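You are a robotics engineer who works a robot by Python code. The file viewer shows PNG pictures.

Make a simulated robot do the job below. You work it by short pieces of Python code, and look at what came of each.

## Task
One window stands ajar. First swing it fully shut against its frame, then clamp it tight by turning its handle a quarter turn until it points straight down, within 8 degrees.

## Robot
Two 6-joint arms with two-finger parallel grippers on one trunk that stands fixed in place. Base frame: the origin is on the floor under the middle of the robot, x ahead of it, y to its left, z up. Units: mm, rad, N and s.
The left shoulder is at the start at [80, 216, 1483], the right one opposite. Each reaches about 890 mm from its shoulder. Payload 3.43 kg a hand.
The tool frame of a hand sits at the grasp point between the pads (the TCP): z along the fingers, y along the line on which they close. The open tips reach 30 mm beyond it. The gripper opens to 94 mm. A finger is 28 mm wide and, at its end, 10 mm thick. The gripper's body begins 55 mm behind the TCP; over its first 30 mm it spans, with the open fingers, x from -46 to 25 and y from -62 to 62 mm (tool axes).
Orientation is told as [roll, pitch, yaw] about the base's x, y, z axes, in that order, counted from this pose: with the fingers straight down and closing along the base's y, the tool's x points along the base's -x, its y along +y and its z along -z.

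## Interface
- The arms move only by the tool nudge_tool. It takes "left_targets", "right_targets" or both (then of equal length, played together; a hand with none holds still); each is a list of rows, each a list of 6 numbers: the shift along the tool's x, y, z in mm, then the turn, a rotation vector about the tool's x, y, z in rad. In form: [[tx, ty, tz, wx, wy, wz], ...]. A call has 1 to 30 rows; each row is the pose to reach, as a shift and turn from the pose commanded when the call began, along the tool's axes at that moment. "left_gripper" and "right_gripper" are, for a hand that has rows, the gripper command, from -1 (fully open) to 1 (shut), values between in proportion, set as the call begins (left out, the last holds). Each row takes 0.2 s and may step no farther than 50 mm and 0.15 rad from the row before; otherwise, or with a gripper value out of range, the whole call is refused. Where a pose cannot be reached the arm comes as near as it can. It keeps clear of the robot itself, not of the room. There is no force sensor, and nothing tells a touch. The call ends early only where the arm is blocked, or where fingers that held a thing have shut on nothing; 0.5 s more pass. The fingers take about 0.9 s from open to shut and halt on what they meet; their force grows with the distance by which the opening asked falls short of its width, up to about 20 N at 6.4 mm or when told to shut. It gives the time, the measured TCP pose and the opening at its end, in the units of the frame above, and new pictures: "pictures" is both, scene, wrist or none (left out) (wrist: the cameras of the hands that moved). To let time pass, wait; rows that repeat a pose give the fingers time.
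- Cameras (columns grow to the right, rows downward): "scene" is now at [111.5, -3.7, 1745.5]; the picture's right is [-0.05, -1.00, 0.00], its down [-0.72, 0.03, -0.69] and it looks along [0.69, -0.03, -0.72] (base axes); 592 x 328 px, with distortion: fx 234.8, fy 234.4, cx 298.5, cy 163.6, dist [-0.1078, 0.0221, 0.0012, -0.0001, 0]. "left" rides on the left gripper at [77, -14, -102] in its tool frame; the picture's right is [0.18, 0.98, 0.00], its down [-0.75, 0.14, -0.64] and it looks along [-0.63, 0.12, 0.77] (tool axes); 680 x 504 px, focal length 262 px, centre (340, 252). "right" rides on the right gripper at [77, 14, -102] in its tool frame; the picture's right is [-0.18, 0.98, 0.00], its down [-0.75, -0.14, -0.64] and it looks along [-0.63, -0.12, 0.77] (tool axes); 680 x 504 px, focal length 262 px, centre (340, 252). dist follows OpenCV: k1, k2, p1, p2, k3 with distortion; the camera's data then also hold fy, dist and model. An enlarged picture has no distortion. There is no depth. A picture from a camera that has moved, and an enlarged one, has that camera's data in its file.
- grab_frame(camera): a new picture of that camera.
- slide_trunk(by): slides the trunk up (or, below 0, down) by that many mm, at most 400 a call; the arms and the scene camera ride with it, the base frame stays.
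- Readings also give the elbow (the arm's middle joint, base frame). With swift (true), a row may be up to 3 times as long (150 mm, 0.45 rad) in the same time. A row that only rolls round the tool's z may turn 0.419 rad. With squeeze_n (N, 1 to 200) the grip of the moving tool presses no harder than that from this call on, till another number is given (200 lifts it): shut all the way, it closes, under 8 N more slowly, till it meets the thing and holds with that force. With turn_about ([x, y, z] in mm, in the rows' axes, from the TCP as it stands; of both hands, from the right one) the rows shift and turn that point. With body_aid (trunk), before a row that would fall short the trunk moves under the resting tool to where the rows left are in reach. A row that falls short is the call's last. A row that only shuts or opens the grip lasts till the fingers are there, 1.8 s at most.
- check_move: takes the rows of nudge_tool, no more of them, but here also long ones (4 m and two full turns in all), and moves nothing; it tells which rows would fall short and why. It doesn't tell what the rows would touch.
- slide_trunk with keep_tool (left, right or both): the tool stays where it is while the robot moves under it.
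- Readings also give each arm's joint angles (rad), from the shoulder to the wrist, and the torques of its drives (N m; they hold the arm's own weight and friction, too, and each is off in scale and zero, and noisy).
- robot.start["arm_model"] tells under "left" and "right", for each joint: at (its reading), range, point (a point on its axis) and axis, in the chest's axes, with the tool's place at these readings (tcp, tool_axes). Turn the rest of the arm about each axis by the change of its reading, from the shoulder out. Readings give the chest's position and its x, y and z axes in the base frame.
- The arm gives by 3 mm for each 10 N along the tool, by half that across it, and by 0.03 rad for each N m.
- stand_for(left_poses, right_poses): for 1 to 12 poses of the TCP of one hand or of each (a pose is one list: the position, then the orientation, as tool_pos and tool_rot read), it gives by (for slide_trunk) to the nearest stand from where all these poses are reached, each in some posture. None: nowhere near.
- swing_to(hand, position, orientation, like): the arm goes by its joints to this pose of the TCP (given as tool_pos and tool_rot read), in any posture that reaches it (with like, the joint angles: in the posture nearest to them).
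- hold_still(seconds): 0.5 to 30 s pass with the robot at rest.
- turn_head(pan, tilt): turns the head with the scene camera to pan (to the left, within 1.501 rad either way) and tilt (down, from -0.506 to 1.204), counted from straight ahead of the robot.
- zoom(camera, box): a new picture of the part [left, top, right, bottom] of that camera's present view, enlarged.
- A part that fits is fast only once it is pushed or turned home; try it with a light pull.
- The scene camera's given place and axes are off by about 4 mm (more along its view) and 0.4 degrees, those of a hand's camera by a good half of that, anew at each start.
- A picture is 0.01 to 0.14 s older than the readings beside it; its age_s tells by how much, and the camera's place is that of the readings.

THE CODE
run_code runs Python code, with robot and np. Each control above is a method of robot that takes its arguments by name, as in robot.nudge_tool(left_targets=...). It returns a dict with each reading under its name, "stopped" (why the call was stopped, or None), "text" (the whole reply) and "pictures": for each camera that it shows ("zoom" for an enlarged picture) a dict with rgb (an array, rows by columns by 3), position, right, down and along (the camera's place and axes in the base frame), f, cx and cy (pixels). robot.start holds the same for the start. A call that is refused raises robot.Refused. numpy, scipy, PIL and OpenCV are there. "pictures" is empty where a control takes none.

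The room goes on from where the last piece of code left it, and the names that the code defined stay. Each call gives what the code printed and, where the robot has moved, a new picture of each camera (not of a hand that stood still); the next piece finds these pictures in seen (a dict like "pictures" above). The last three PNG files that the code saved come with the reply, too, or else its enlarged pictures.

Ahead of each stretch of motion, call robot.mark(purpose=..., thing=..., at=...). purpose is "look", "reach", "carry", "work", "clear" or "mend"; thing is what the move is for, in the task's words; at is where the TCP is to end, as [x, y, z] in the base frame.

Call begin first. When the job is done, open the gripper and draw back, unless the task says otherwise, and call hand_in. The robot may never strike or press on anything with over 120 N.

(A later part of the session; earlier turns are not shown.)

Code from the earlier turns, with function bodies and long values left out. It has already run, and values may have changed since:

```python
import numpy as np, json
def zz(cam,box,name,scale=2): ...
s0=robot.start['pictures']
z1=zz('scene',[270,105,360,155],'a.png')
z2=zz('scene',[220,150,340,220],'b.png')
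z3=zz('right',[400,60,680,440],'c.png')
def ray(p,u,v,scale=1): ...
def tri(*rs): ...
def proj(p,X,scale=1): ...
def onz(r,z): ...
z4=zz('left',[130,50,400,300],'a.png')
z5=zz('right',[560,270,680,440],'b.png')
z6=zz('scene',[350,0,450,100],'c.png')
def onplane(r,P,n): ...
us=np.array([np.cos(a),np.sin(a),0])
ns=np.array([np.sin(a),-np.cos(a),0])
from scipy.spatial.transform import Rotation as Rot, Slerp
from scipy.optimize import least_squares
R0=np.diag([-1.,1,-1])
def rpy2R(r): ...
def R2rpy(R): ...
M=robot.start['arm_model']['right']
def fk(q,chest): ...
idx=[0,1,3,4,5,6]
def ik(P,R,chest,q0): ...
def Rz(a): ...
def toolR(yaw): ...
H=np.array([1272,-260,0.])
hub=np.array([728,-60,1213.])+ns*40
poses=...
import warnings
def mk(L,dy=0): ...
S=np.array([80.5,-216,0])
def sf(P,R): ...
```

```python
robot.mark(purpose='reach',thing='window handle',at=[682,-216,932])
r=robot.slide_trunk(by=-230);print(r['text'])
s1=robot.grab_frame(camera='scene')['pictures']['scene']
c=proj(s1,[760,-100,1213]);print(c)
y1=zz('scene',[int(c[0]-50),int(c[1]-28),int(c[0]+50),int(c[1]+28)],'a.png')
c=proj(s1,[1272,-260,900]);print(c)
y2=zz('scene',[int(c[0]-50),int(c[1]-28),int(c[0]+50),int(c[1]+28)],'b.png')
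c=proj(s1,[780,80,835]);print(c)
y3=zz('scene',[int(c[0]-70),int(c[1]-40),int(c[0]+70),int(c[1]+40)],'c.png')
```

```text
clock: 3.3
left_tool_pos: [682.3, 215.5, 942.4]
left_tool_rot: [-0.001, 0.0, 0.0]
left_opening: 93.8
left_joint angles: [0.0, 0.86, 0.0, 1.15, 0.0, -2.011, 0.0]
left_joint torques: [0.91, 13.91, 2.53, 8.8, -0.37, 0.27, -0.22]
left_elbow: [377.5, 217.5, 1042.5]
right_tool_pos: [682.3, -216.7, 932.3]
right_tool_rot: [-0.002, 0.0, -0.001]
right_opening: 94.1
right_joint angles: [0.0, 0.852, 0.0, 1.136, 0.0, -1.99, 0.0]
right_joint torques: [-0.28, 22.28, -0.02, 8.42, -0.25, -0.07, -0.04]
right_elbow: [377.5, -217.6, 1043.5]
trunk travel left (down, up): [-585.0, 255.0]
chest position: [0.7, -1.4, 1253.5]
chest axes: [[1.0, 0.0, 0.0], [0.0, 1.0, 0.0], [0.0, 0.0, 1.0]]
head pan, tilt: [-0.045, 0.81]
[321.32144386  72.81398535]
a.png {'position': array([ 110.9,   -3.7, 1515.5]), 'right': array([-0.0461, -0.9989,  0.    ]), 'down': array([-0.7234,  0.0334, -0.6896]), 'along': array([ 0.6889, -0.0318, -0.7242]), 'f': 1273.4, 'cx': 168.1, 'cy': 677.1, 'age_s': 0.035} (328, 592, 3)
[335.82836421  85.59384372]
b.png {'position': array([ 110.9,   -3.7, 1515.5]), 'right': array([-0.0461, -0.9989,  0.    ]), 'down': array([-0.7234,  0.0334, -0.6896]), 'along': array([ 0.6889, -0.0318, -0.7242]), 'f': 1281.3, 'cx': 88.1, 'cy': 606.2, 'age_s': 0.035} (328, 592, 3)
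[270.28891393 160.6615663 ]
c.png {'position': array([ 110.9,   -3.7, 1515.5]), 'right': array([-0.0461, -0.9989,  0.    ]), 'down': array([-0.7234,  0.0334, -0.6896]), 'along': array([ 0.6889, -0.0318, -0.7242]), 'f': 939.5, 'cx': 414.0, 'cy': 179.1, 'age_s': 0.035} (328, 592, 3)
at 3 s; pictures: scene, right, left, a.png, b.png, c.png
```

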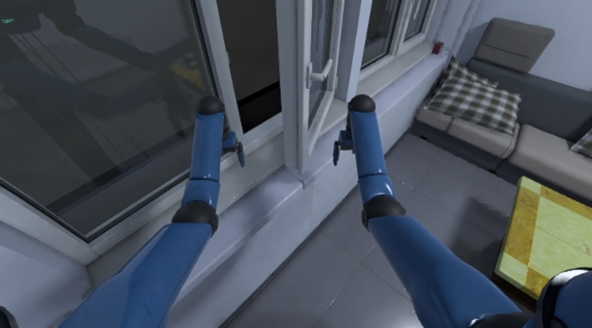

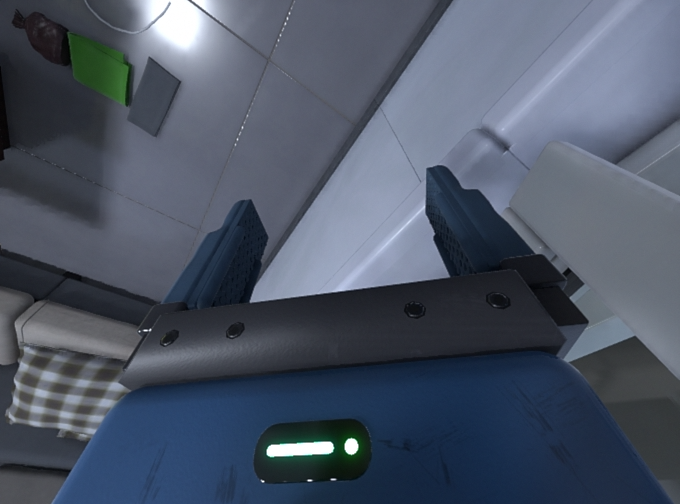

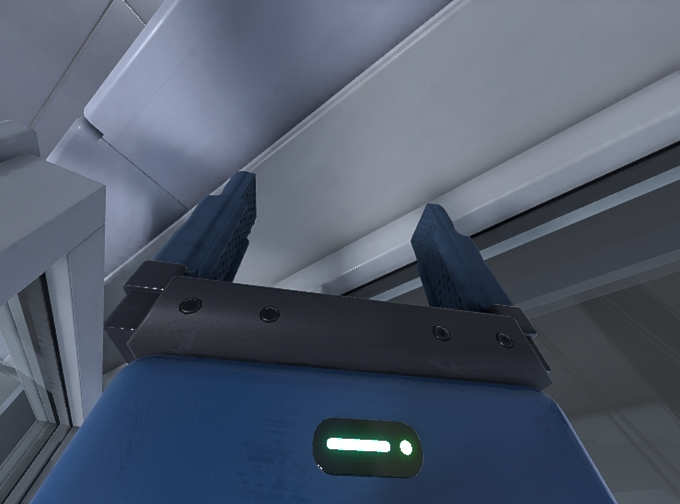

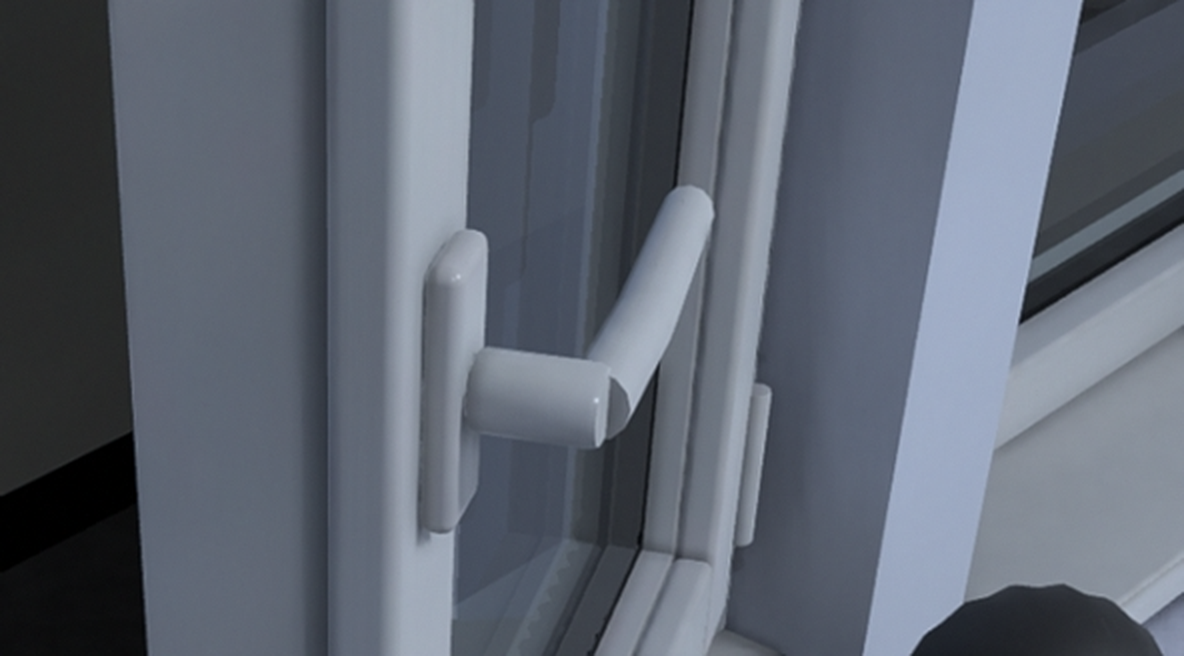

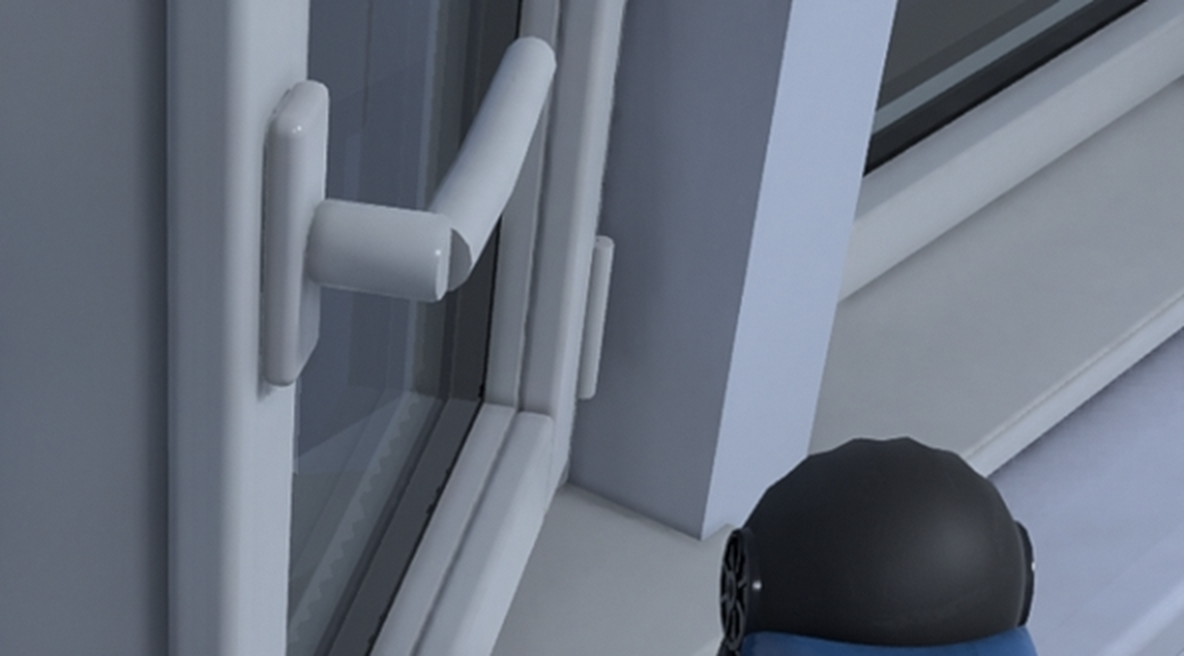

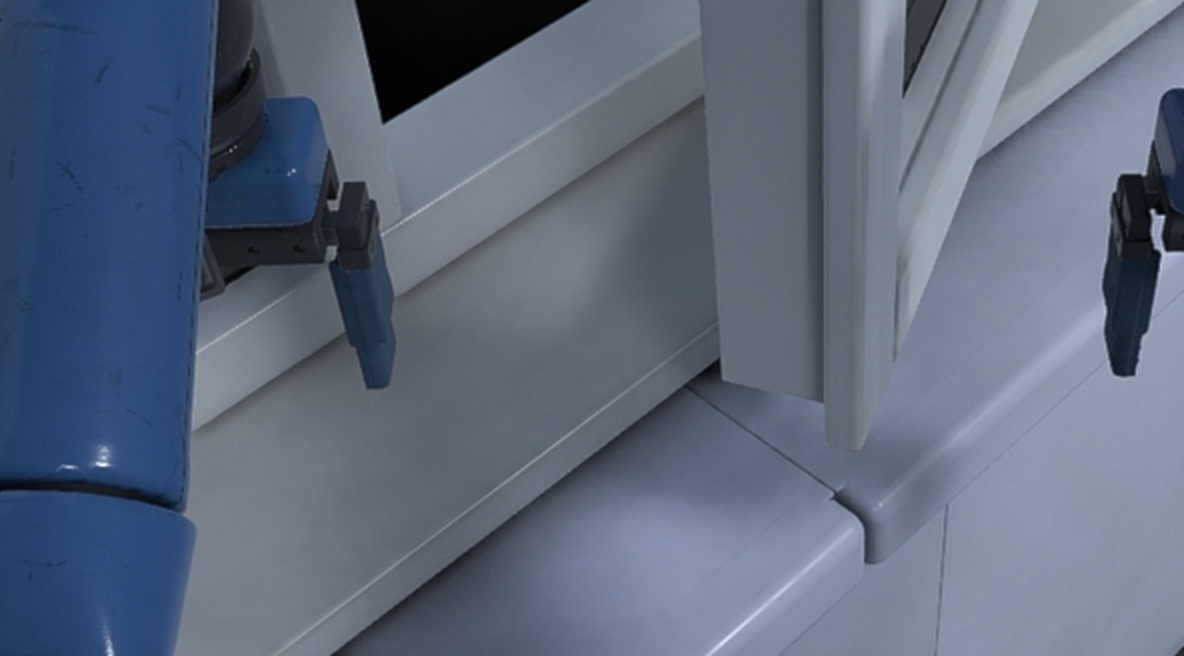

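```python
y4=zz('right',[440,90,680,270],'a.png')
y5=zz('left',[0,80,240,260],'b.png')
y6=zz('left',[0,250,200,470],'c.png')
sA=dict(seen)
```

```text
a.png {'position': array([ 605. , -203. , 1034.6]), 'right': array([ 1.833e-01,  9.830e-01, -1.000e-04]), 'down': array([ 0.7538, -0.1404,  0.642 ]), 'along': array([ 0.631 , -0.1178, -0.7668]), 'f': 732.3, 'cx': -272.0, 'cy': 453.6, 'age_s': 0.031} (504, 680, 3)
b.png {'position': array([ 605.4,  201.9, 1045.3]), 'right': array([-1.841e-01,  9.829e-01, -9.000e-04]), 'down': array([0.7535, 0.1418, 0.642 ]), 'along': array([ 0.6311,  0.1174, -0.7668]), 'f': 732.3, 'cx': 952.0, 'cy': 481.6, 'age_s': 0.042} (504, 680, 3)
c.png {'position': array([ 605.4,  201.9, 1045.3]), 'right': array([-1.841e-01,  9.829e-01, -9.000e-04]), 'down': array([0.7535, 0.1418, 0.642 ]), 'along': array([ 0.6311,  0.1174, -0.7668]), 'f': 599.2, 'cx': 778.9, 'cy': 4.6, 'age_s': 0.042} (504, 680, 3)
at 3 s; pictures: a.png, b.png, c.png
```

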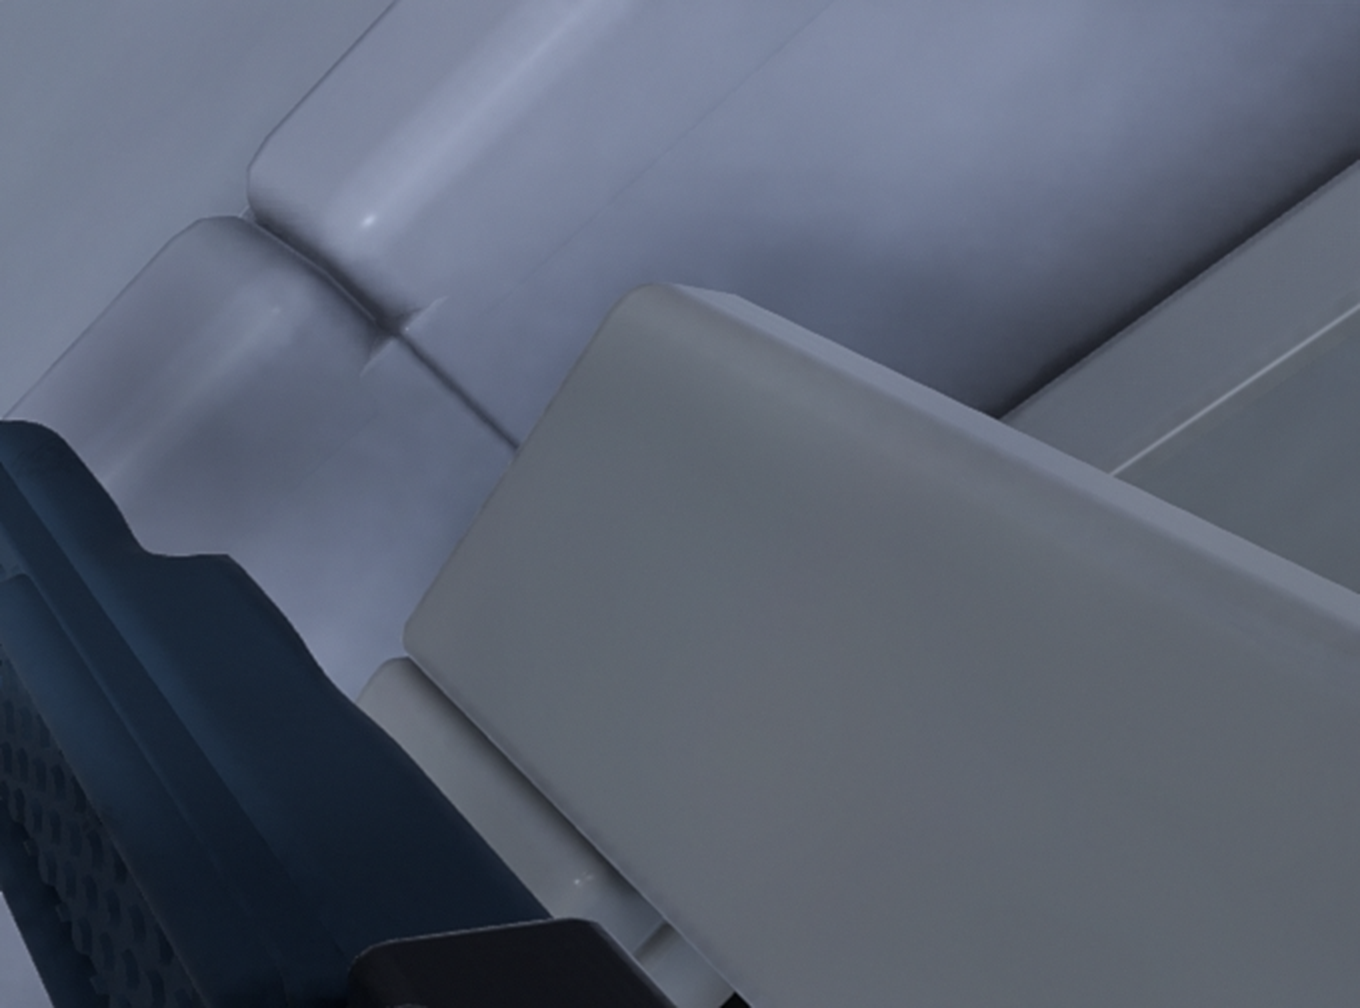

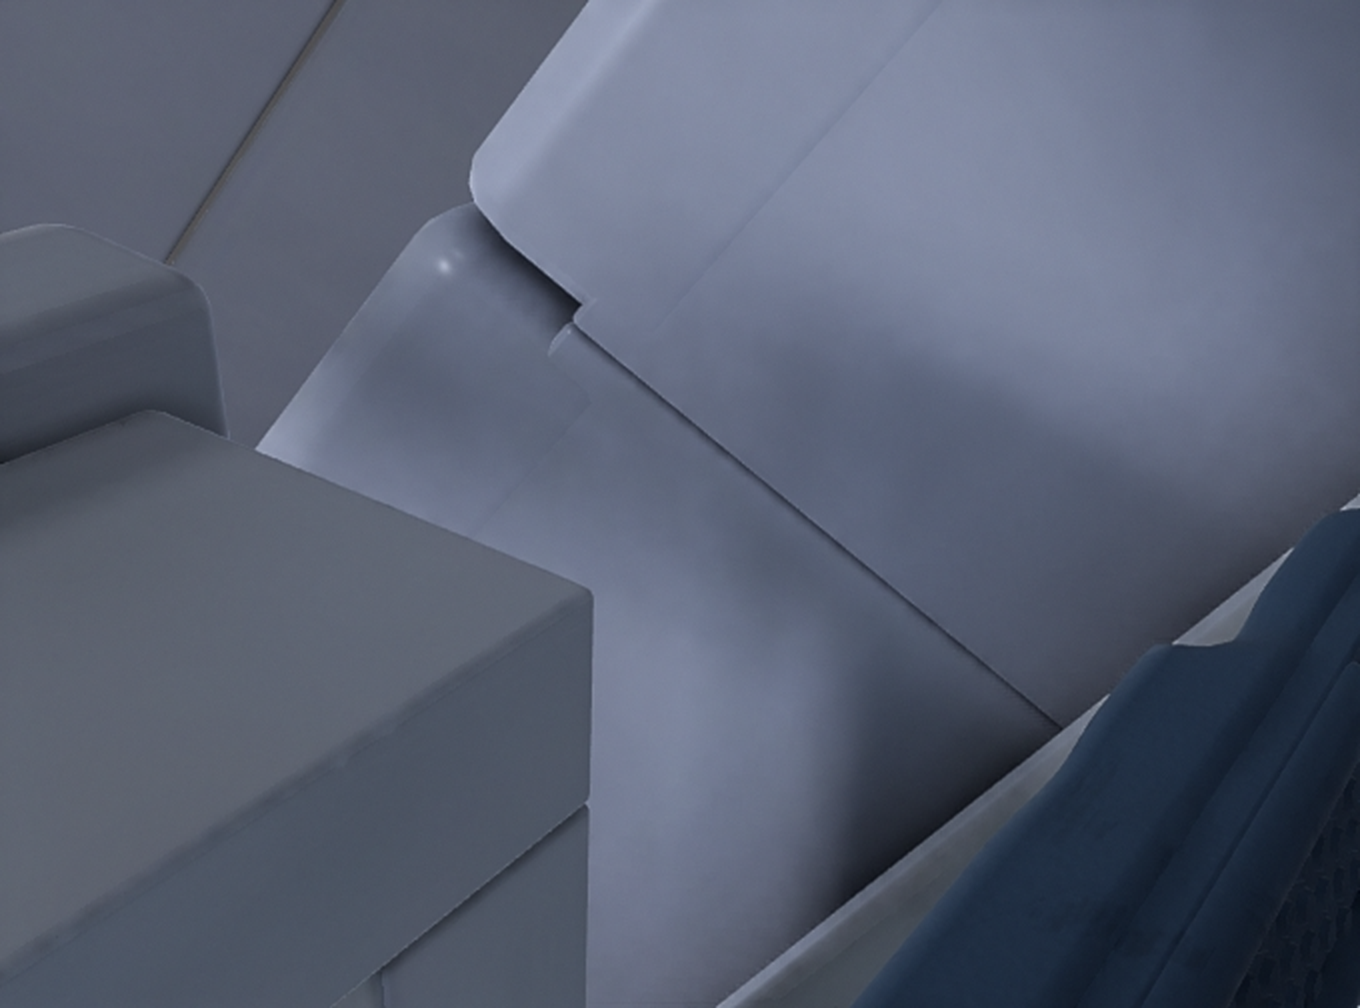

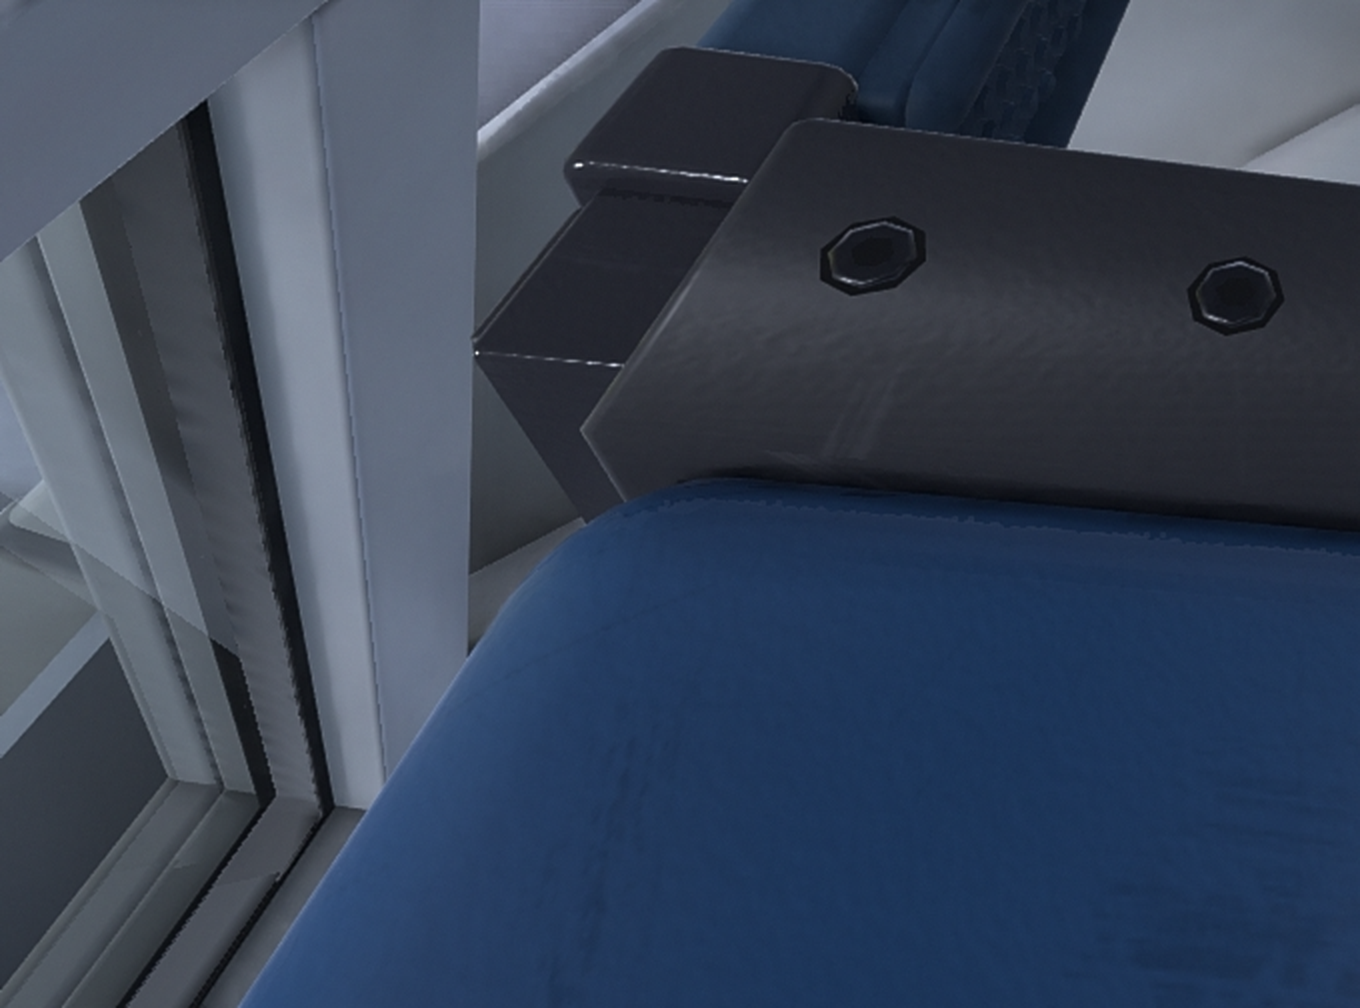

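```python
cam={}
def reg(n,*ps):
    for p in ps: cam[id(p)]=n
reg(0,z1,z2,z6,y1,y2,y3,s1,s0['scene']);reg(1,z3,z5,y4,s0['right'],sA['right']);reg(2,z4,y5,y6,s0['left'],sA['left'])
pts={
'notch':[(z2,773,555),(z3,737,123),(z4,386,194),(y3,834,491),(y4,396,335),(y5,574,322)],
'backfoot':[(z2,663,458),(z4,445,282),(y3,722,380),(y5,593,593)],
'foot':[(z2,797,529),(z3,765,84),(z4,262,122),(y3,861,448),(y4,645,285)],
'mulL':[(z2,277,326),(z3,1197,240),(z4,936,588)],
'mulR':[(z2,346,275),(z4,853,640),(y3,401,221)],
'mulB':[(z2,243,301),(z4,974,629)],
'hingetop':[(z1,820,93),(y2,604,240)],
'hingebot':[(z1,803,240),(y2,586,396)],
'railcorner':[(z1,731,272),(y2,519,411)],
'sillcorner':[(z1,786,301),(y2,567,481)],
'tip':[(z1,716,203),(y1,692,205)],
'hubend':[(z1,624,466),(y1,602,406)],
'hubbase':[(z1,508,445),(y1,478,390)],
'platetopnear':[(z1,478,368),(y1,446,273)],
'platebotnear':[(z1,472,559),(y1,441,531)],
'stilein':[(z3,719,197),(y4,406,652),(y3,893,362),(z2,832,432)],
}
lines={ # type, obs
'frameedge':('w',[(z2,20,462),(z2,346,275),(z2,637,63),(z4,1358,320),(z4,853,640),(z4,620,785),(y3,197,353),(y3,401,221),(y3,700,34)]),
'silledge':('w',[(z2,332,655),(z2,657,378),(y3,277,655),(y3,717,324),(z4,1082,0),(z4,720,303),(y4,1113,474),(y4,1358,306)]),
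'sashbot':('s',[(z3,757,92),(z3,719,197),(z3,563,598),(z2,985,0),(z2,840,410),(z1,758,365),(z1,660,655),(y3,1037,0),(y3,900,352),(y2,543,520),(y2,487,655),(y4,610,312),(y4,410,622)]),
'sashbackbot':('s',[(z4,445,284),(z4,346,700),(y5,593,600),(y5,586,1000),(y6,479,0),(y6,468,640)]),
'vback':('v',[(z2,663,458),(z2,636,0),(z1,157,0),(z1,196,655),(y1,109,0),(y1,148,655),(y3,722,380),(y3,699,0)]),
'vstile':('v',[(z3,722,201),(z3,1235,725),(z5,716,0),(z5,1085,378),(y4,410,657),(y4,750,1005)]),
'vhinge':('v',[(z1,820,93),(y2,604,240),(z1,803,240),(y2,586,396)]),
'vmul':('v',[(z2,346,275),(z2,288,0),(z4,853,640),(z4,797,965),(y3,401,221),(y3,356,0)]),
}
def cray(p,u,v,C,scale=2):
    o,d=ray(p,u,v,scale);c=C[cam[id(p)]];B=np.c_[p['right'],p['down'],p['along']]
    return o+B@c[:3], d+np.cross(B@c[3:],d)
def ba():
    pn=list(pts);ln=list(lines)
    x0=[np.zeros(18),np.radians([-45.3,-20.2])]+[tri(*[ray(p,u,v,2) for p,u,v in pts[k]])[0] for k in pn]
    for k in ln:
        t=lines[k][0];x0.append({'w':[-700,830],'s':[-200,830],'v':[750,0]}[t] if k not in('vhinge','vmul') else ([1270,-260] if k=='vhinge' else [870,186]))
    x0=np.concatenate(x0)
    def f(x):
        C=x[:18].reshape(3,6);res=[C[0,:3]/[3,3,5],C[0,3:]/.006,C[1:,:3].ravel()/2,C[1:,3:].ravel()/.004];i=20
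        for k in pn:
            X=x[i:i+3];i+=3
            for p,u,v in pts[k]:
                o,d=cray(p,u,v,C);res.append(np.cross(X-o,d)/1.2)
        for k in ln:
            t,ob=lines[k];a,b=x[i:i+2];i+=2
            if t=='v':P=np.array([a,b,0]);D=np.array([0,0,1.])
            else:
                an=x[18] if t=='w' else x[19];D=np.array([np.cos(an),np.sin(an),0]);P=a*np.array([np.sin(an),-np.cos(an),0])+[0,0,b]
            for p,u,v in ob:
                o,d=cray(p,u,v,C);n=np.cross(d,D);res.append([(P-o)@n/np.linalg.norm(n)/1.2])
        return np.concatenate(res)
    s=least_squares(f,x0,x_scale='jac');x=s.x;sd=np.sqrt(np.diag(np.linalg.inv(s.jac.T@s.jac)))
    C=x[:18].reshape(3,6);print('cost',s.cost,len(s.fun),abs(s.fun).max());print(C[:,:3].round(1),np.degrees(C[:,3:]).round(2));print('angles',np.degrees(x[18:20]),np.degrees(sd[18:20]))
    out={};i=20
    for k in pn: out[k]=x[i:i+3];print(k,x[i:i+3].round(1),sd[i:i+3].round(1));i+=3
    for k in ln: out[k]=x[i:i+2];print(k,x[i:i+2].round(1),sd[i:i+2].round(1));i+=2
    return C,x[18],x[19],out
C,aw,asash,O=ba()
```

```text
cost 148.52099307535997 213 13.62274737919871
[[ 1.6  1.1 -2.4]
 [-0.6  0.7  2.2]
 [ 1.9  0.2 -1.6]] [[-0.42  0.12 -0.13]
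 [-0.15 -0.01 -0.01]
 [ 0.12  0.09  0.36]]
angles [-46.11527774 -19.96053208] [0.21153303 0.17632569]
notch [738.8 -39.8 739.5] [2.  1.8 2.2]
backfoot [743.9  16.4 826. ] [2.1 1.9 2.4]
foot [704.1 -49.1 814.8] [1.9 1.8 2.2]
mulL [841.5 224.2 820.4] [2.7 2.2 3.2]
mulR [878.7 190.2 817. ] [4.  2.1 4.7]
mulB [868.8 247.3 808.1] [5.9 2.5 8.3]
hingetop [1294.6 -269.7  932.5] [10.5  3.6  6.8]
hingebot [1283.8 -268.4  855.8] [10.7  3.6  7.5]
railcorner [1231.7 -224.9  877.9] [10.3  3.3  7.3]
sillcorner [1342.8 -277.1  772.3] [11.4  3.8  8.2]
tip [ 826.2 -138.9 1216.9] [6.6 2.3 4.6]
hubend [ 715.3 -100.8 1213.7] [6.  2.1 4.6]
hubbase [ 725.2  -70.4 1213.6] [6.  2.  4.6]
platetopnear [ 717.   -60.7 1247.2] [5.9 2.  4.4]
platebotnear [ 717.6  -61.4 1179.2] [6.1 2.  5. ]
stilein [759.5 -71.  818.1] [2.3 1.9 2.7]
frameedge [-763.4  822.8] [3.1 3.7]
silledge [-614.6  770. ] [2.4 2.3]
sashbot [-192.8  814.1] [2.9 3. ]
sashbackbot [-270.2  828.7] [3.3 4.6]
vback [101.3  -5.4] [510.9  18. ]
vstile [ 650.8 -164.9] [101.   87.9]
vhinge [180.1 -21.1] [978.1 218.7]
vmul [873.8 189.1] [5.2 2. ]
at 3 s; pictures: none, as the robot has not moved
```

```python
tie={'vback':'backfoot','vstile':'stilein','vhinge':'hingetop','vmul':'mulR'}
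def ba(verbose=True):
    pn=list(pts);ln=[k for k in lines if k not in tie]
    x0=[np.zeros(18),np.radians([-45.3,-20.2])]+[tri(*[ray(p,u,v,2) for p,u,v in pts[k]])[0] for k in pn]
    for k in ln: x0.append({'w':[-700,830],'s':[-200,830]}[lines[k][0]])
    x0=np.concatenate(x0);lab=[]
    def f(x):
        lab.clear()
        C=x[:18].reshape(3,6);res=[C[0,:3]/[3,3,5],C[0,3:]/.006,C[1:,:3].ravel()/2,C[1:,3:].ravel()/.004];i=20;XX={};lab.extend(['c']*18)
        for k in pn:
            X=x[i:i+3];i+=3;XX[k]=X
            for p,u,v in pts[k]:
                o,d=cray(p,u,v,C);res.append(np.cross(X-o,d)/1.2);lab.extend([(k,u,v)]*3)
        for k in lines:
            t,ob=lines[k]
            if t=='v':P=XX[tie[k]];D=np.array([0,0,1.])
            else:
                a,b=x[i:i+2];i+=2
                an=x[18] if t=='w' else x[19];D=np.array([np.cos(an),np.sin(an),0]);P=a*np.array([np.sin(an),-np.cos(an),0])+[0,0,b]
            for p,u,v in ob:
                o,d=cray(p,u,v,C);n=np.cross(d,D);res.append([(P-o)@n/np.linalg.norm(n)/1.2]);lab.append((k,u,v))
        return np.concatenate(res)
    s=least_squares(f,x0,x_scale='jac');s=least_squares(f,s.x,x_scale='jac',loss='soft_l1',f_scale=2);x=s.x;sd=np.sqrt(np.diag(np.linalg.inv(s.jac.T@s.jac)))
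    C=x[:18].reshape(3,6);print('cost',s.cost,[(lab[i],round(s.fun[i],1)) for i in np.where(abs(s.fun)>2)[0]]);print(C[:,:3].round(1),np.degrees(C[:,3:]).round(2));print('angles',np.degrees(x[18:20]),np.degrees(sd[18:20]))
    out={};i=20
    for k in pn: out[k]=x[i:i+3];print(k,x[i:i+3].round(1),sd[i:i+3].round(1));i+=3
    for k in ln: out[k]=x[i:i+2];print(k,x[i:i+2].round(1),sd[i:i+2].round(1));i+=2
    return C,x[18],x[19],out
C,aw,asash,O=ba()
```

```text
cost 50.39705461665685 [(('frameedge', 20, 462), np.float64(18.6))]
[[ 0.8  1.2 -0.8]
 [-0.5  1.9  1.1]
 [ 1.5 -1.  -0.7]] [[-0.36  0.13  0.11]
 [-0.07  0.05  0.09]
 [ 0.07  0.08  0.17]]
angles [-45.39041304 -20.06734331] [0.22955985 0.18090296]
notch [738.8 -38.9 741.5] [2.1 1.8 2.3]
backfoot [743.7  17.1 827.7] [2.2 1.8 2.3]
foot [704.1 -48.3 816.8] [2.  1.8 2.3]
mulL [840.  223.4 824.7] [2.8 2.2 3.2]
mulR [874.9 189.  823.5] [4.  2.  4.7]
mulB [861.6 245.  820.5] [6.  2.6 8.5]
hingetop [1295.7 -271.3  931.7] [10.5  3.6  6.8]
hingebot [1285.2 -269.5  854.9] [10.7  3.7  7.5]
railcorner [1233.3 -225.8  877. ] [10.3  3.4  7.4]
sillcorner [1344.3 -278.1  771.4] [11.5  3.9  8.3]
tip [ 827.5 -139.4 1215.9] [6.6 2.4 4.6]
hubend [ 716.7 -100.9 1212.7] [6.  2.1 4.7]
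hubbase [ 726.8  -70.6 1212.7] [6.1 2.  4.7]
platetopnear [ 718.6  -60.9 1246.3] [5.9 2.  4.4]
platebotnear [ 719.4  -61.4 1178.3] [6.2 2.  5. ]
stilein [759.4 -70.  819.5] [2.3 1.9 2.7]
frameedge [-756.3  822. ] [3.3 3.9]
silledge [-609.6  772.2] [2.5 2.4]
sashbot [-194.8  815.9] [3.  3.1]
sashbackbot [-270.8  826.4] [3.4 4.6]
at 3 s; pictures: none, as the robot has not moved
```

```python
us=np.array([np.cos(asash),np.sin(asash),0]); ns=np.array([np.sin(asash),-np.cos(asash),0])
uw=np.array([np.cos(aw),np.sin(aw),0]); nw=np.array([np.sin(aw),-np.cos(aw),0])
H=np.array([1303,-273.,0]);hub=np.array([717,-100.5,1213.])
last=r
def pose(r): return np.array(r['right_tool_pos']),rpy2R(r['right_tool_rot'])
def rows(ps,P,R): return [list(map(float,np.r_[R.T@(p-P),Rot.from_matrix(R.T@r).as_rotvec()])) for p,r in ps]
L=68;dy=np.radians(-14)
G=hub+us*L+ns*4;Rg=toolR(asash+np.pi/2+dy)
Pre=G-Rg[:,2]*70
ch=np.array(last['chest position']);qa=np.array(last['right_joint angles'])
qb,e=ik(Pre,Rg,ch,[0,.9,0,1.1,1.4,-1.4,0.4]);print(Pre,qb,e)
Pc,Rc=pose(last);print(fk(qa,ch)[0]-Pc)
N=17
ss=np.linspace(0,1,N+1)[1:];ss=0.5*ss+0.5*(0.5-0.5*np.cos(np.pi*ss))
path=[fk(qa+(qb-qa)*s,ch)[:2] for s in ss]
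pp,pr=Pc,Rc
for p,R in path:
    cs=[p+R@np.array(c) for c in [(14,57,30),(-14,57,30),(14,-57,30),(-14,-57,30),(100,40,-85),(100,-15,-85)]]
    print(p.round(),round(np.linalg.norm(p-pp)),round(Rot.from_matrix(pr.T@R).magnitude(),3),'face clr',round(min(c@ns+194.8 for c in cs)));pp,pr=p,R
full=path+[(G,Rg)]+[(H+Rz(-np.radians(t))@(G-H),Rz(-np.radians(t))@Rg) for t in (8,16,22,25.3,26,26.7,27.5,28.5)]
print(robot.check_move(right_targets=rows(full,Pc,Rc))['text'])
```

```text
[ 740.28753513 -185.57620036 1213.        ] [ 0.24841619  0.83828497  0.          1.42362971  1.34457571 -1.30656842
  0.72170813] 1.0226133021192152e-13
[ 0.13280216 -0.3999927   0.6922741 ]
[ 688. -214.  936.] 7 0.055 face clr 100
[ 695. -209.  940.] 9 0.069 face clr 91
[ 703. -204.  947.] 11 0.082 face clr 82
[ 711. -198.  956.] 14 0.095 face clr 72
[ 720. -192.  968.] 16 0.106 face clr 62
[ 729. -185.  982.] 18 0.115 face clr 53
[ 737. -179. 1000.] 21 0.122 face clr 45
[ 744. -174. 1021.] 23 0.127 face clr 40
[ 749. -170. 1044.] 24 0.129 face clr 36
[ 753. -168. 1069.] 25 0.128 face clr 35
[ 755. -168. 1094.] 25 0.124 face clr 37
[ 754. -169. 1119.] 25 0.118 face clr 42
[ 753. -171. 1143.] 24 0.109 face clr 49
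[ 750. -174. 1165.] 22 0.099 face clr 57
[ 747. -178. 1184.] 20 0.086 face clr 66
[ 743. -182. 1200.] 17 0.073 face clr 75
[ 740. -186. 1213.] 14 0.058 face clr 83
right hand would fall short: row 26 (row 26: the arm is stretched; short by 7.0 mm and 0.017 rad; no clear posture reaches the last pose from here; with body_aid the robot looks for a place from which the rows are in reach)
at 3 s; pictures: scene
```

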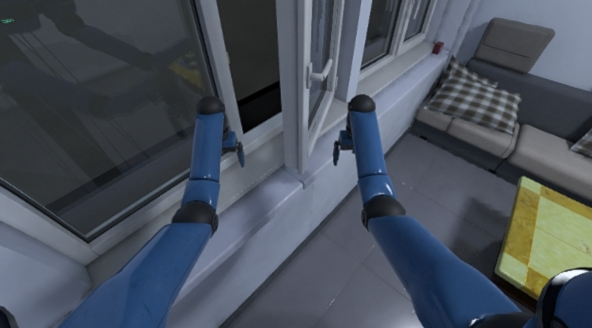

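```python
path2=[(p+ns*48*np.sin(np.pi*s**1.3),R) for (p,R),s in zip(path,ss)]
def segd(c):
    t=np.clip((c-hub)@us,0,120);return np.linalg.norm(c-hub-us*t)-11
cl=[]
for p,R in path2:
    cs=[p+R@np.array(c) for c in [(14,57,30),(-14,57,30),(14,-57,30),(-14,-57,30),(14,30,30),(-14,30,30),(100,40,-85),(100,-15,-85)]]
    cl.append((round(min(c@ns+194.8 for c in cs)),round(min(map(segd,cs)))))
print(cl)
rw=rows(path2,Pc,Rc);t=robot.check_move(right_targets=rw)['text'];print(t)
if min(c[1] for c in cl)>25 and 'would fall short' not in t:
    robot.mark(purpose='reach',thing='window handle',at=Pre.round().tolist())
    last=robot.nudge_tool(right_targets=rw,right_gripper=-0.3);print(last['text'])
    x1=zz('right',[170,20,510,300],'a.png')
    x2=zz('scene',[280,40,400,108],'b.png')
```

```text
[(101, 235), (97, 232), (92, 228), (88, 222), (85, 215), (84, 206), (83, 196), (84, 169), (83, 139), (83, 109), (82, 81), (81, 55), (81, 35), (81, 26), (81, 30), (82, 32), (83, 39)]
every row is in reach
clock: 7.2
left_tool_pos: [681.7, 216.9, 941.0]
left_tool_rot: [-0.001, 0.0, 0.0]
left_opening: 93.8
left_joint angles: [0.0, 0.86, 0.0, 1.147, 0.0, -2.009, 0.0]
left_joint torques: [1.03, 14.55, 1.97, 8.29, -0.23, 0.23, -0.2]
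left_elbow: [377.5, 217.5, 1042.5]
right_tool_pos: [741.4, -185.4, 1212.8]
right_tool_rot: [1.572, 0.005, -0.598]
right_opening: 60.8
right_joint angles: [0.251, 0.838, 0.0, 1.424, 1.346, -1.304, 0.726]
right_joint torques: [-0.46, 22.35, 0.63, 7.96, 0.78, 0.76, -0.11]
right_elbow: [365.8, -289.9, 1036.7]
right joints allow a turn about the tool's z of: [2.269, -3.665]
trunk travel left (down, up): [-585.0, 255.0]
chest position: [1.1, -1.4, 1253.5]
chest axes: [[1.0, 0.0, -0.0003], [0.0, 1.0, 0.0], [0.0003, 0.0, 1.0]]
head pan, tilt: [-0.045, 0.81]
a.png {'position': array([ 619.3, -228.6, 1227.7]), 'right': array([ 0.1539, -0.1082,  0.9821]), 'down': array([ 0.2606, -0.9544, -0.146 ]), 'along': array([ 0.9531,  0.2784, -0.1187]), 'f': 470.8, 'cx': 340.0, 'cy': 417.6, 'age_s': 0.02} (504, 680, 3)
b.png {'position': array([ 111.4,   -3.7, 1515.4]), 'right': array([-0.0461, -0.9989,  0.    ]), 'down': array([-0.7236,  0.0333, -0.6894]), 'along': array([ 0.6887, -0.0318, -0.7244]), 'f': 1033.7, 'cx': 102.4, 'cy': 575.2, 'age_s': 0.024} (328, 592, 3)
at 7 s; pictures: scene, right, a.png, b.png
```

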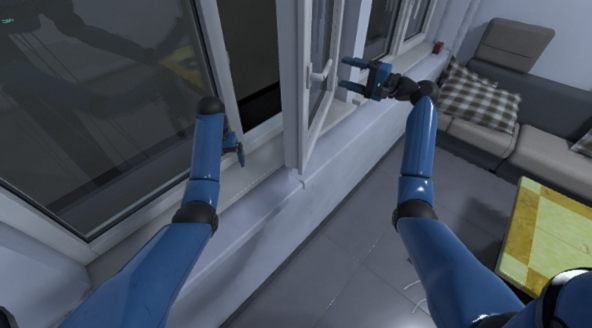

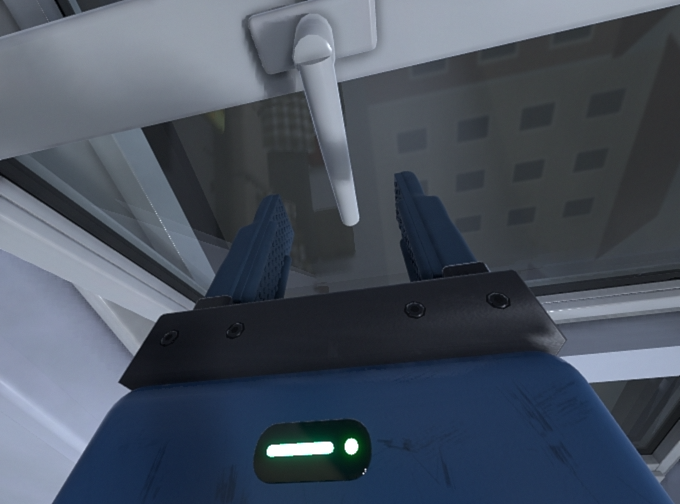

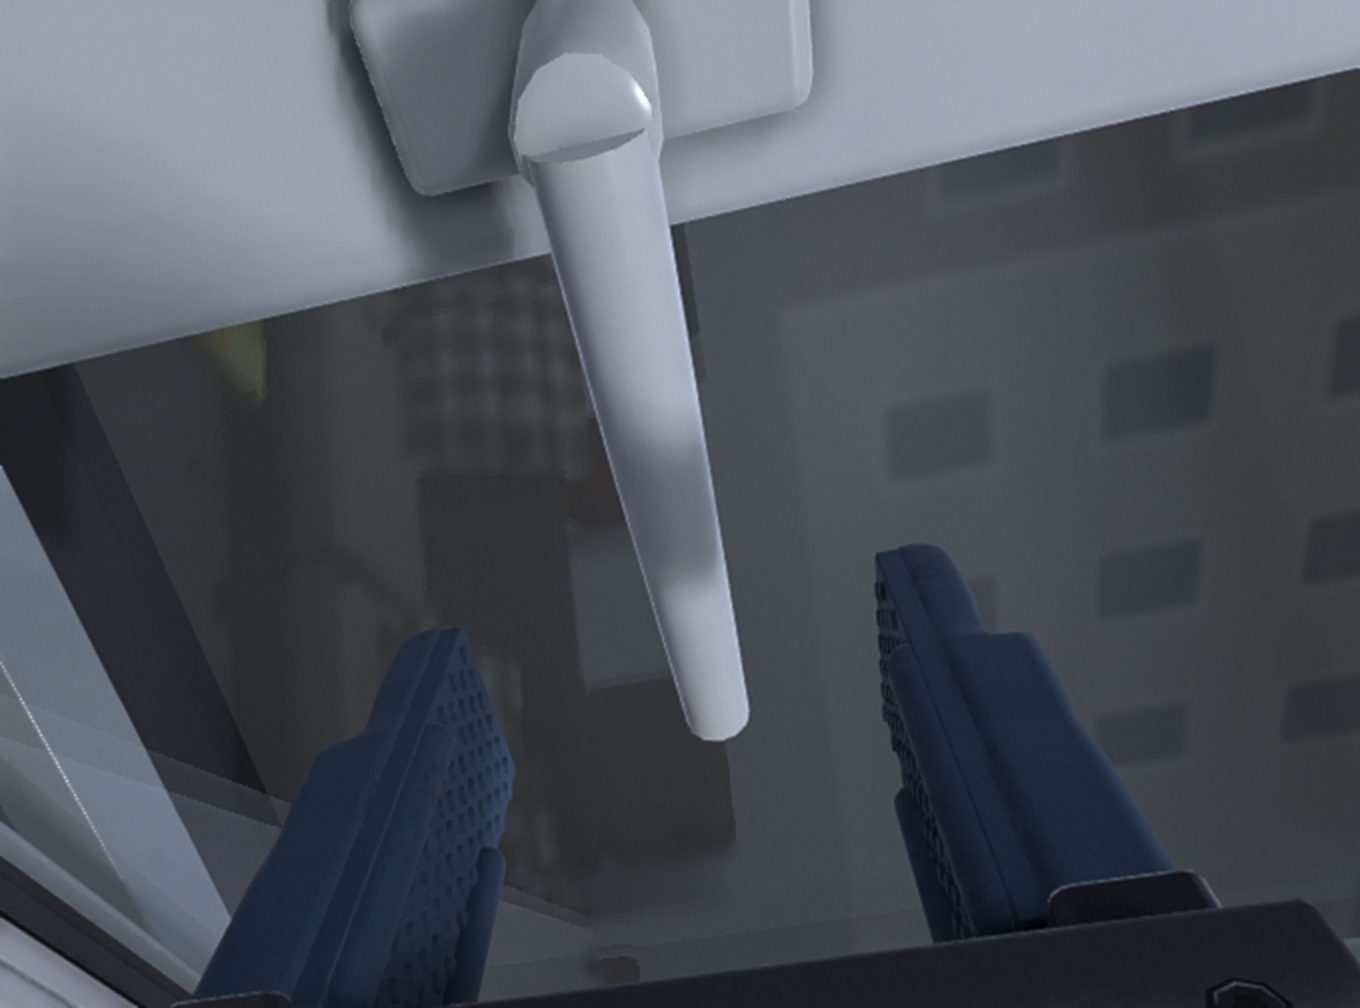

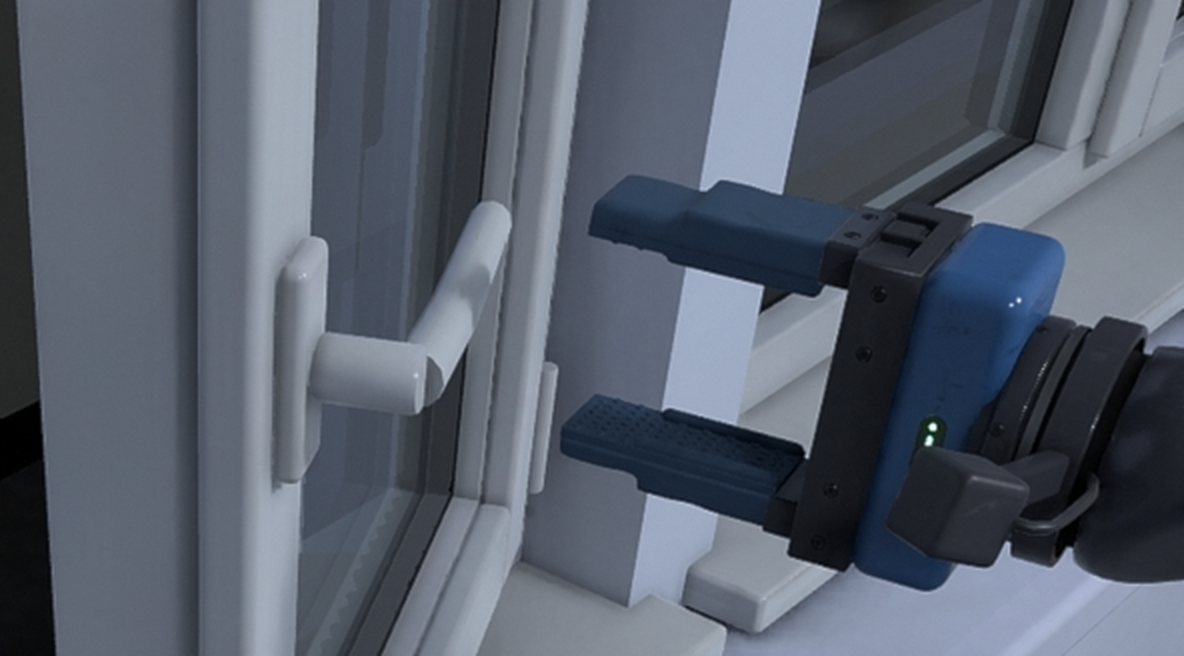

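```python
reg(1,x1);reg(0,x2)
pts['hubend']+= [(x1,586,132),(x2,422,378)]
pts['tip']+= [(x1,717,715),(x2,492,217)]
lines['vstile'][1].extend([(x1,2,379),(x1,1358,69)])
pts['plateinbot']=[(x1,425,190),(z5,1132,215),(z1,507,508),(y1,476,484)]
pts['plateintop']=[(x1,800,103),(z1,514,318),(y1,484,236)]
C,aw,asash,O=ba()
for k in('hubend','tip'): print(k,proj(x1,O[k],2))
us=np.array([np.cos(asash),np.sin(asash),0]); ns=np.array([np.sin(asash),-np.cos(asash),0])
for k in ('hubend','tip','plateinbot','plateintop','platetopnear','platebotnear','stilein','foot'): print(k,round(O[k]@us,1),round(O[k]@ns-O['sashbot'][0],1),round(O[k][2],1))
```

```text
cost 52.248745826996995 [(('frameedge', 20, 462), np.float64(18.6))]
[[ 1.1  0.5  0.9]
 [-1.1  1.3  0.9]
 [ 1.1 -1.2 -0.8]] [[-0.42  0.15  0.12]
 [-0.08  0.02  0.13]
 [ 0.08  0.04  0.2 ]]
angles [-45.43526438 -20.09903582] [0.220381   0.16653506]
notch [738.3 -39.5 741.6] [1.9 1.3 2. ]
backfoot [743.4  16.5 827.6] [2.1 1.2 2.2]
foot [703.6 -48.9 816.9] [1.9 1.3 2.1]
mulL [839.6 222.5 824.8] [2.6 1.8 2.9]
mulR [875.2 188.2 822.4] [3.9 1.5 4.3]
mulB [862.1 244.4 819.2] [5.9 2.2 8.2]
hingetop [1295.8 -271.9  930.1] [10.4  3.   6.3]
hingebot [1285.2 -270.1  853.4] [10.7  3.1  7. ]
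railcorner [1233.3 -226.4  875.6] [10.3  2.8  6.9]
sillcorner [1344.1 -278.7  769.9] [11.4  3.3  7.9]
tip [ 830.8 -140.1 1213.1] [3.2 1.1 1.3]
hubend [ 715.8 -101.2 1212.8] [2.2 1.3 1.3]
hubbase [ 727.5  -71.1 1211.5] [5.9 1.6 4. ]
platetopnear [ 719.4  -61.5 1245.1] [5.7 1.5 3.7]
platebotnear [ 720.   -62.  1177.2] [6.  1.5 4.4]
stilein [759.1 -70.5 819.3] [2.1 1.3 2.2]
plateinbot [ 739.   -72.9 1180. ] [2.2 1.3 1.2]
plateintop [ 740.3  -72.6 1244.9] [2.2 1.3 1.3]
frameedge [-756.2  821. ] [3.2 3.3]
silledge [-609.3  772. ] [2.4 2.1]
sashbot [-194.7  815.4] [2.9 2.8]
sashbackbot [-270.4  826.1] [3.3 4.6]
hubend [581.87849284 148.69871046]
tip [716.15749252 723.17727854]
hubend 707.0 43.8 1212.8
tip 828.3 40.7 1213.1
plateinbot 719.0 9.2 1180.0
plateintop 720.1 8.5 1244.9
platetopnear 696.7 5.2 1245.1
platebotnear 697.5 5.4 1177.2
stilein 737.1 0.0 819.3
foot 677.5 -1.2 816.9
at 7 s; pictures: none, as the robot has not moved
```

```python
hub=np.array([716.6,-101.2,1212.6])
G=hub+us*L+ns*3
cP,cR=path2[-1]
seg=[(cP+(G-cP)*s,Rg) for s in (.22,.55,.85,1)]
robot.mark(purpose='reach',thing='window handle',at=G.round().tolist())
last=robot.nudge_tool(right_targets=rows(seg,cP,cR));cP,cR=seg[-1];print(last['stopped'],last['right_tool_pos'],last['right_joint torques'])
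if last['stopped'] is None:
    last=robot.nudge_tool(right_targets=[[0]*6],right_gripper=1);print(last['text'])
x3=zz('scene',[280,40,400,108],'b.png')
```

```text
None [778.6, -126.3, 1213.3] [-0.44, 23.11, 0.42, 8.54, 0.69, 0.75, -0.09]
clock: 9.4
left_tool_pos: [682.1, 216.8, 940.8]
left_tool_rot: [-0.001, 0.001, 0.0]
left_opening: 93.8
left_joint angles: [0.0, 0.86, 0.0, 1.147, 0.0, -2.009, 0.0]
left_joint torques: [1.29, 13.62, 2.38, 9.42, -0.08, 0.16, -0.29]
left_elbow: [377.5, 217.5, 1042.5]
right_tool_pos: [778.9, -126.4, 1213.2]
right_tool_rot: [1.575, 0.003, -0.599]
right_opening: 21.2
right_joint angles: [0.136, 0.908, 0.0, 1.281, 1.293, -1.197, 0.672]
right_joint torques: [-0.87, 22.62, 0.33, 8.1, 0.63, 0.01, -0.04]
right_elbow: [385.7, -256.3, 1057.7]
right joints allow a turn about the tool's z of: [2.269, -3.665]
trunk travel left (down, up): [-585.0, 255.0]
chest position: [0.0, 0.0, 1253.5]
chest axes: [[1.0, 0.0, -0.0006], [0.0, 1.0, 0.0], [0.0006, 0.0, 1.0]]
head pan, tilt: [-0.045, 0.81]
b.png {'position': array([ 111.8,   -3.8, 1515.4]), 'right': array([-0.046 , -0.9989,  0.    ]), 'down': array([-0.7239,  0.0334, -0.6891]), 'along': array([ 0.6884, -0.0317, -0.7246]), 'f': 1033.7, 'cx': 102.4, 'cy': 575.2, 'age_s': 0.042} (328, 592, 3)
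at 9 s; pictures: scene, right, b.png
```

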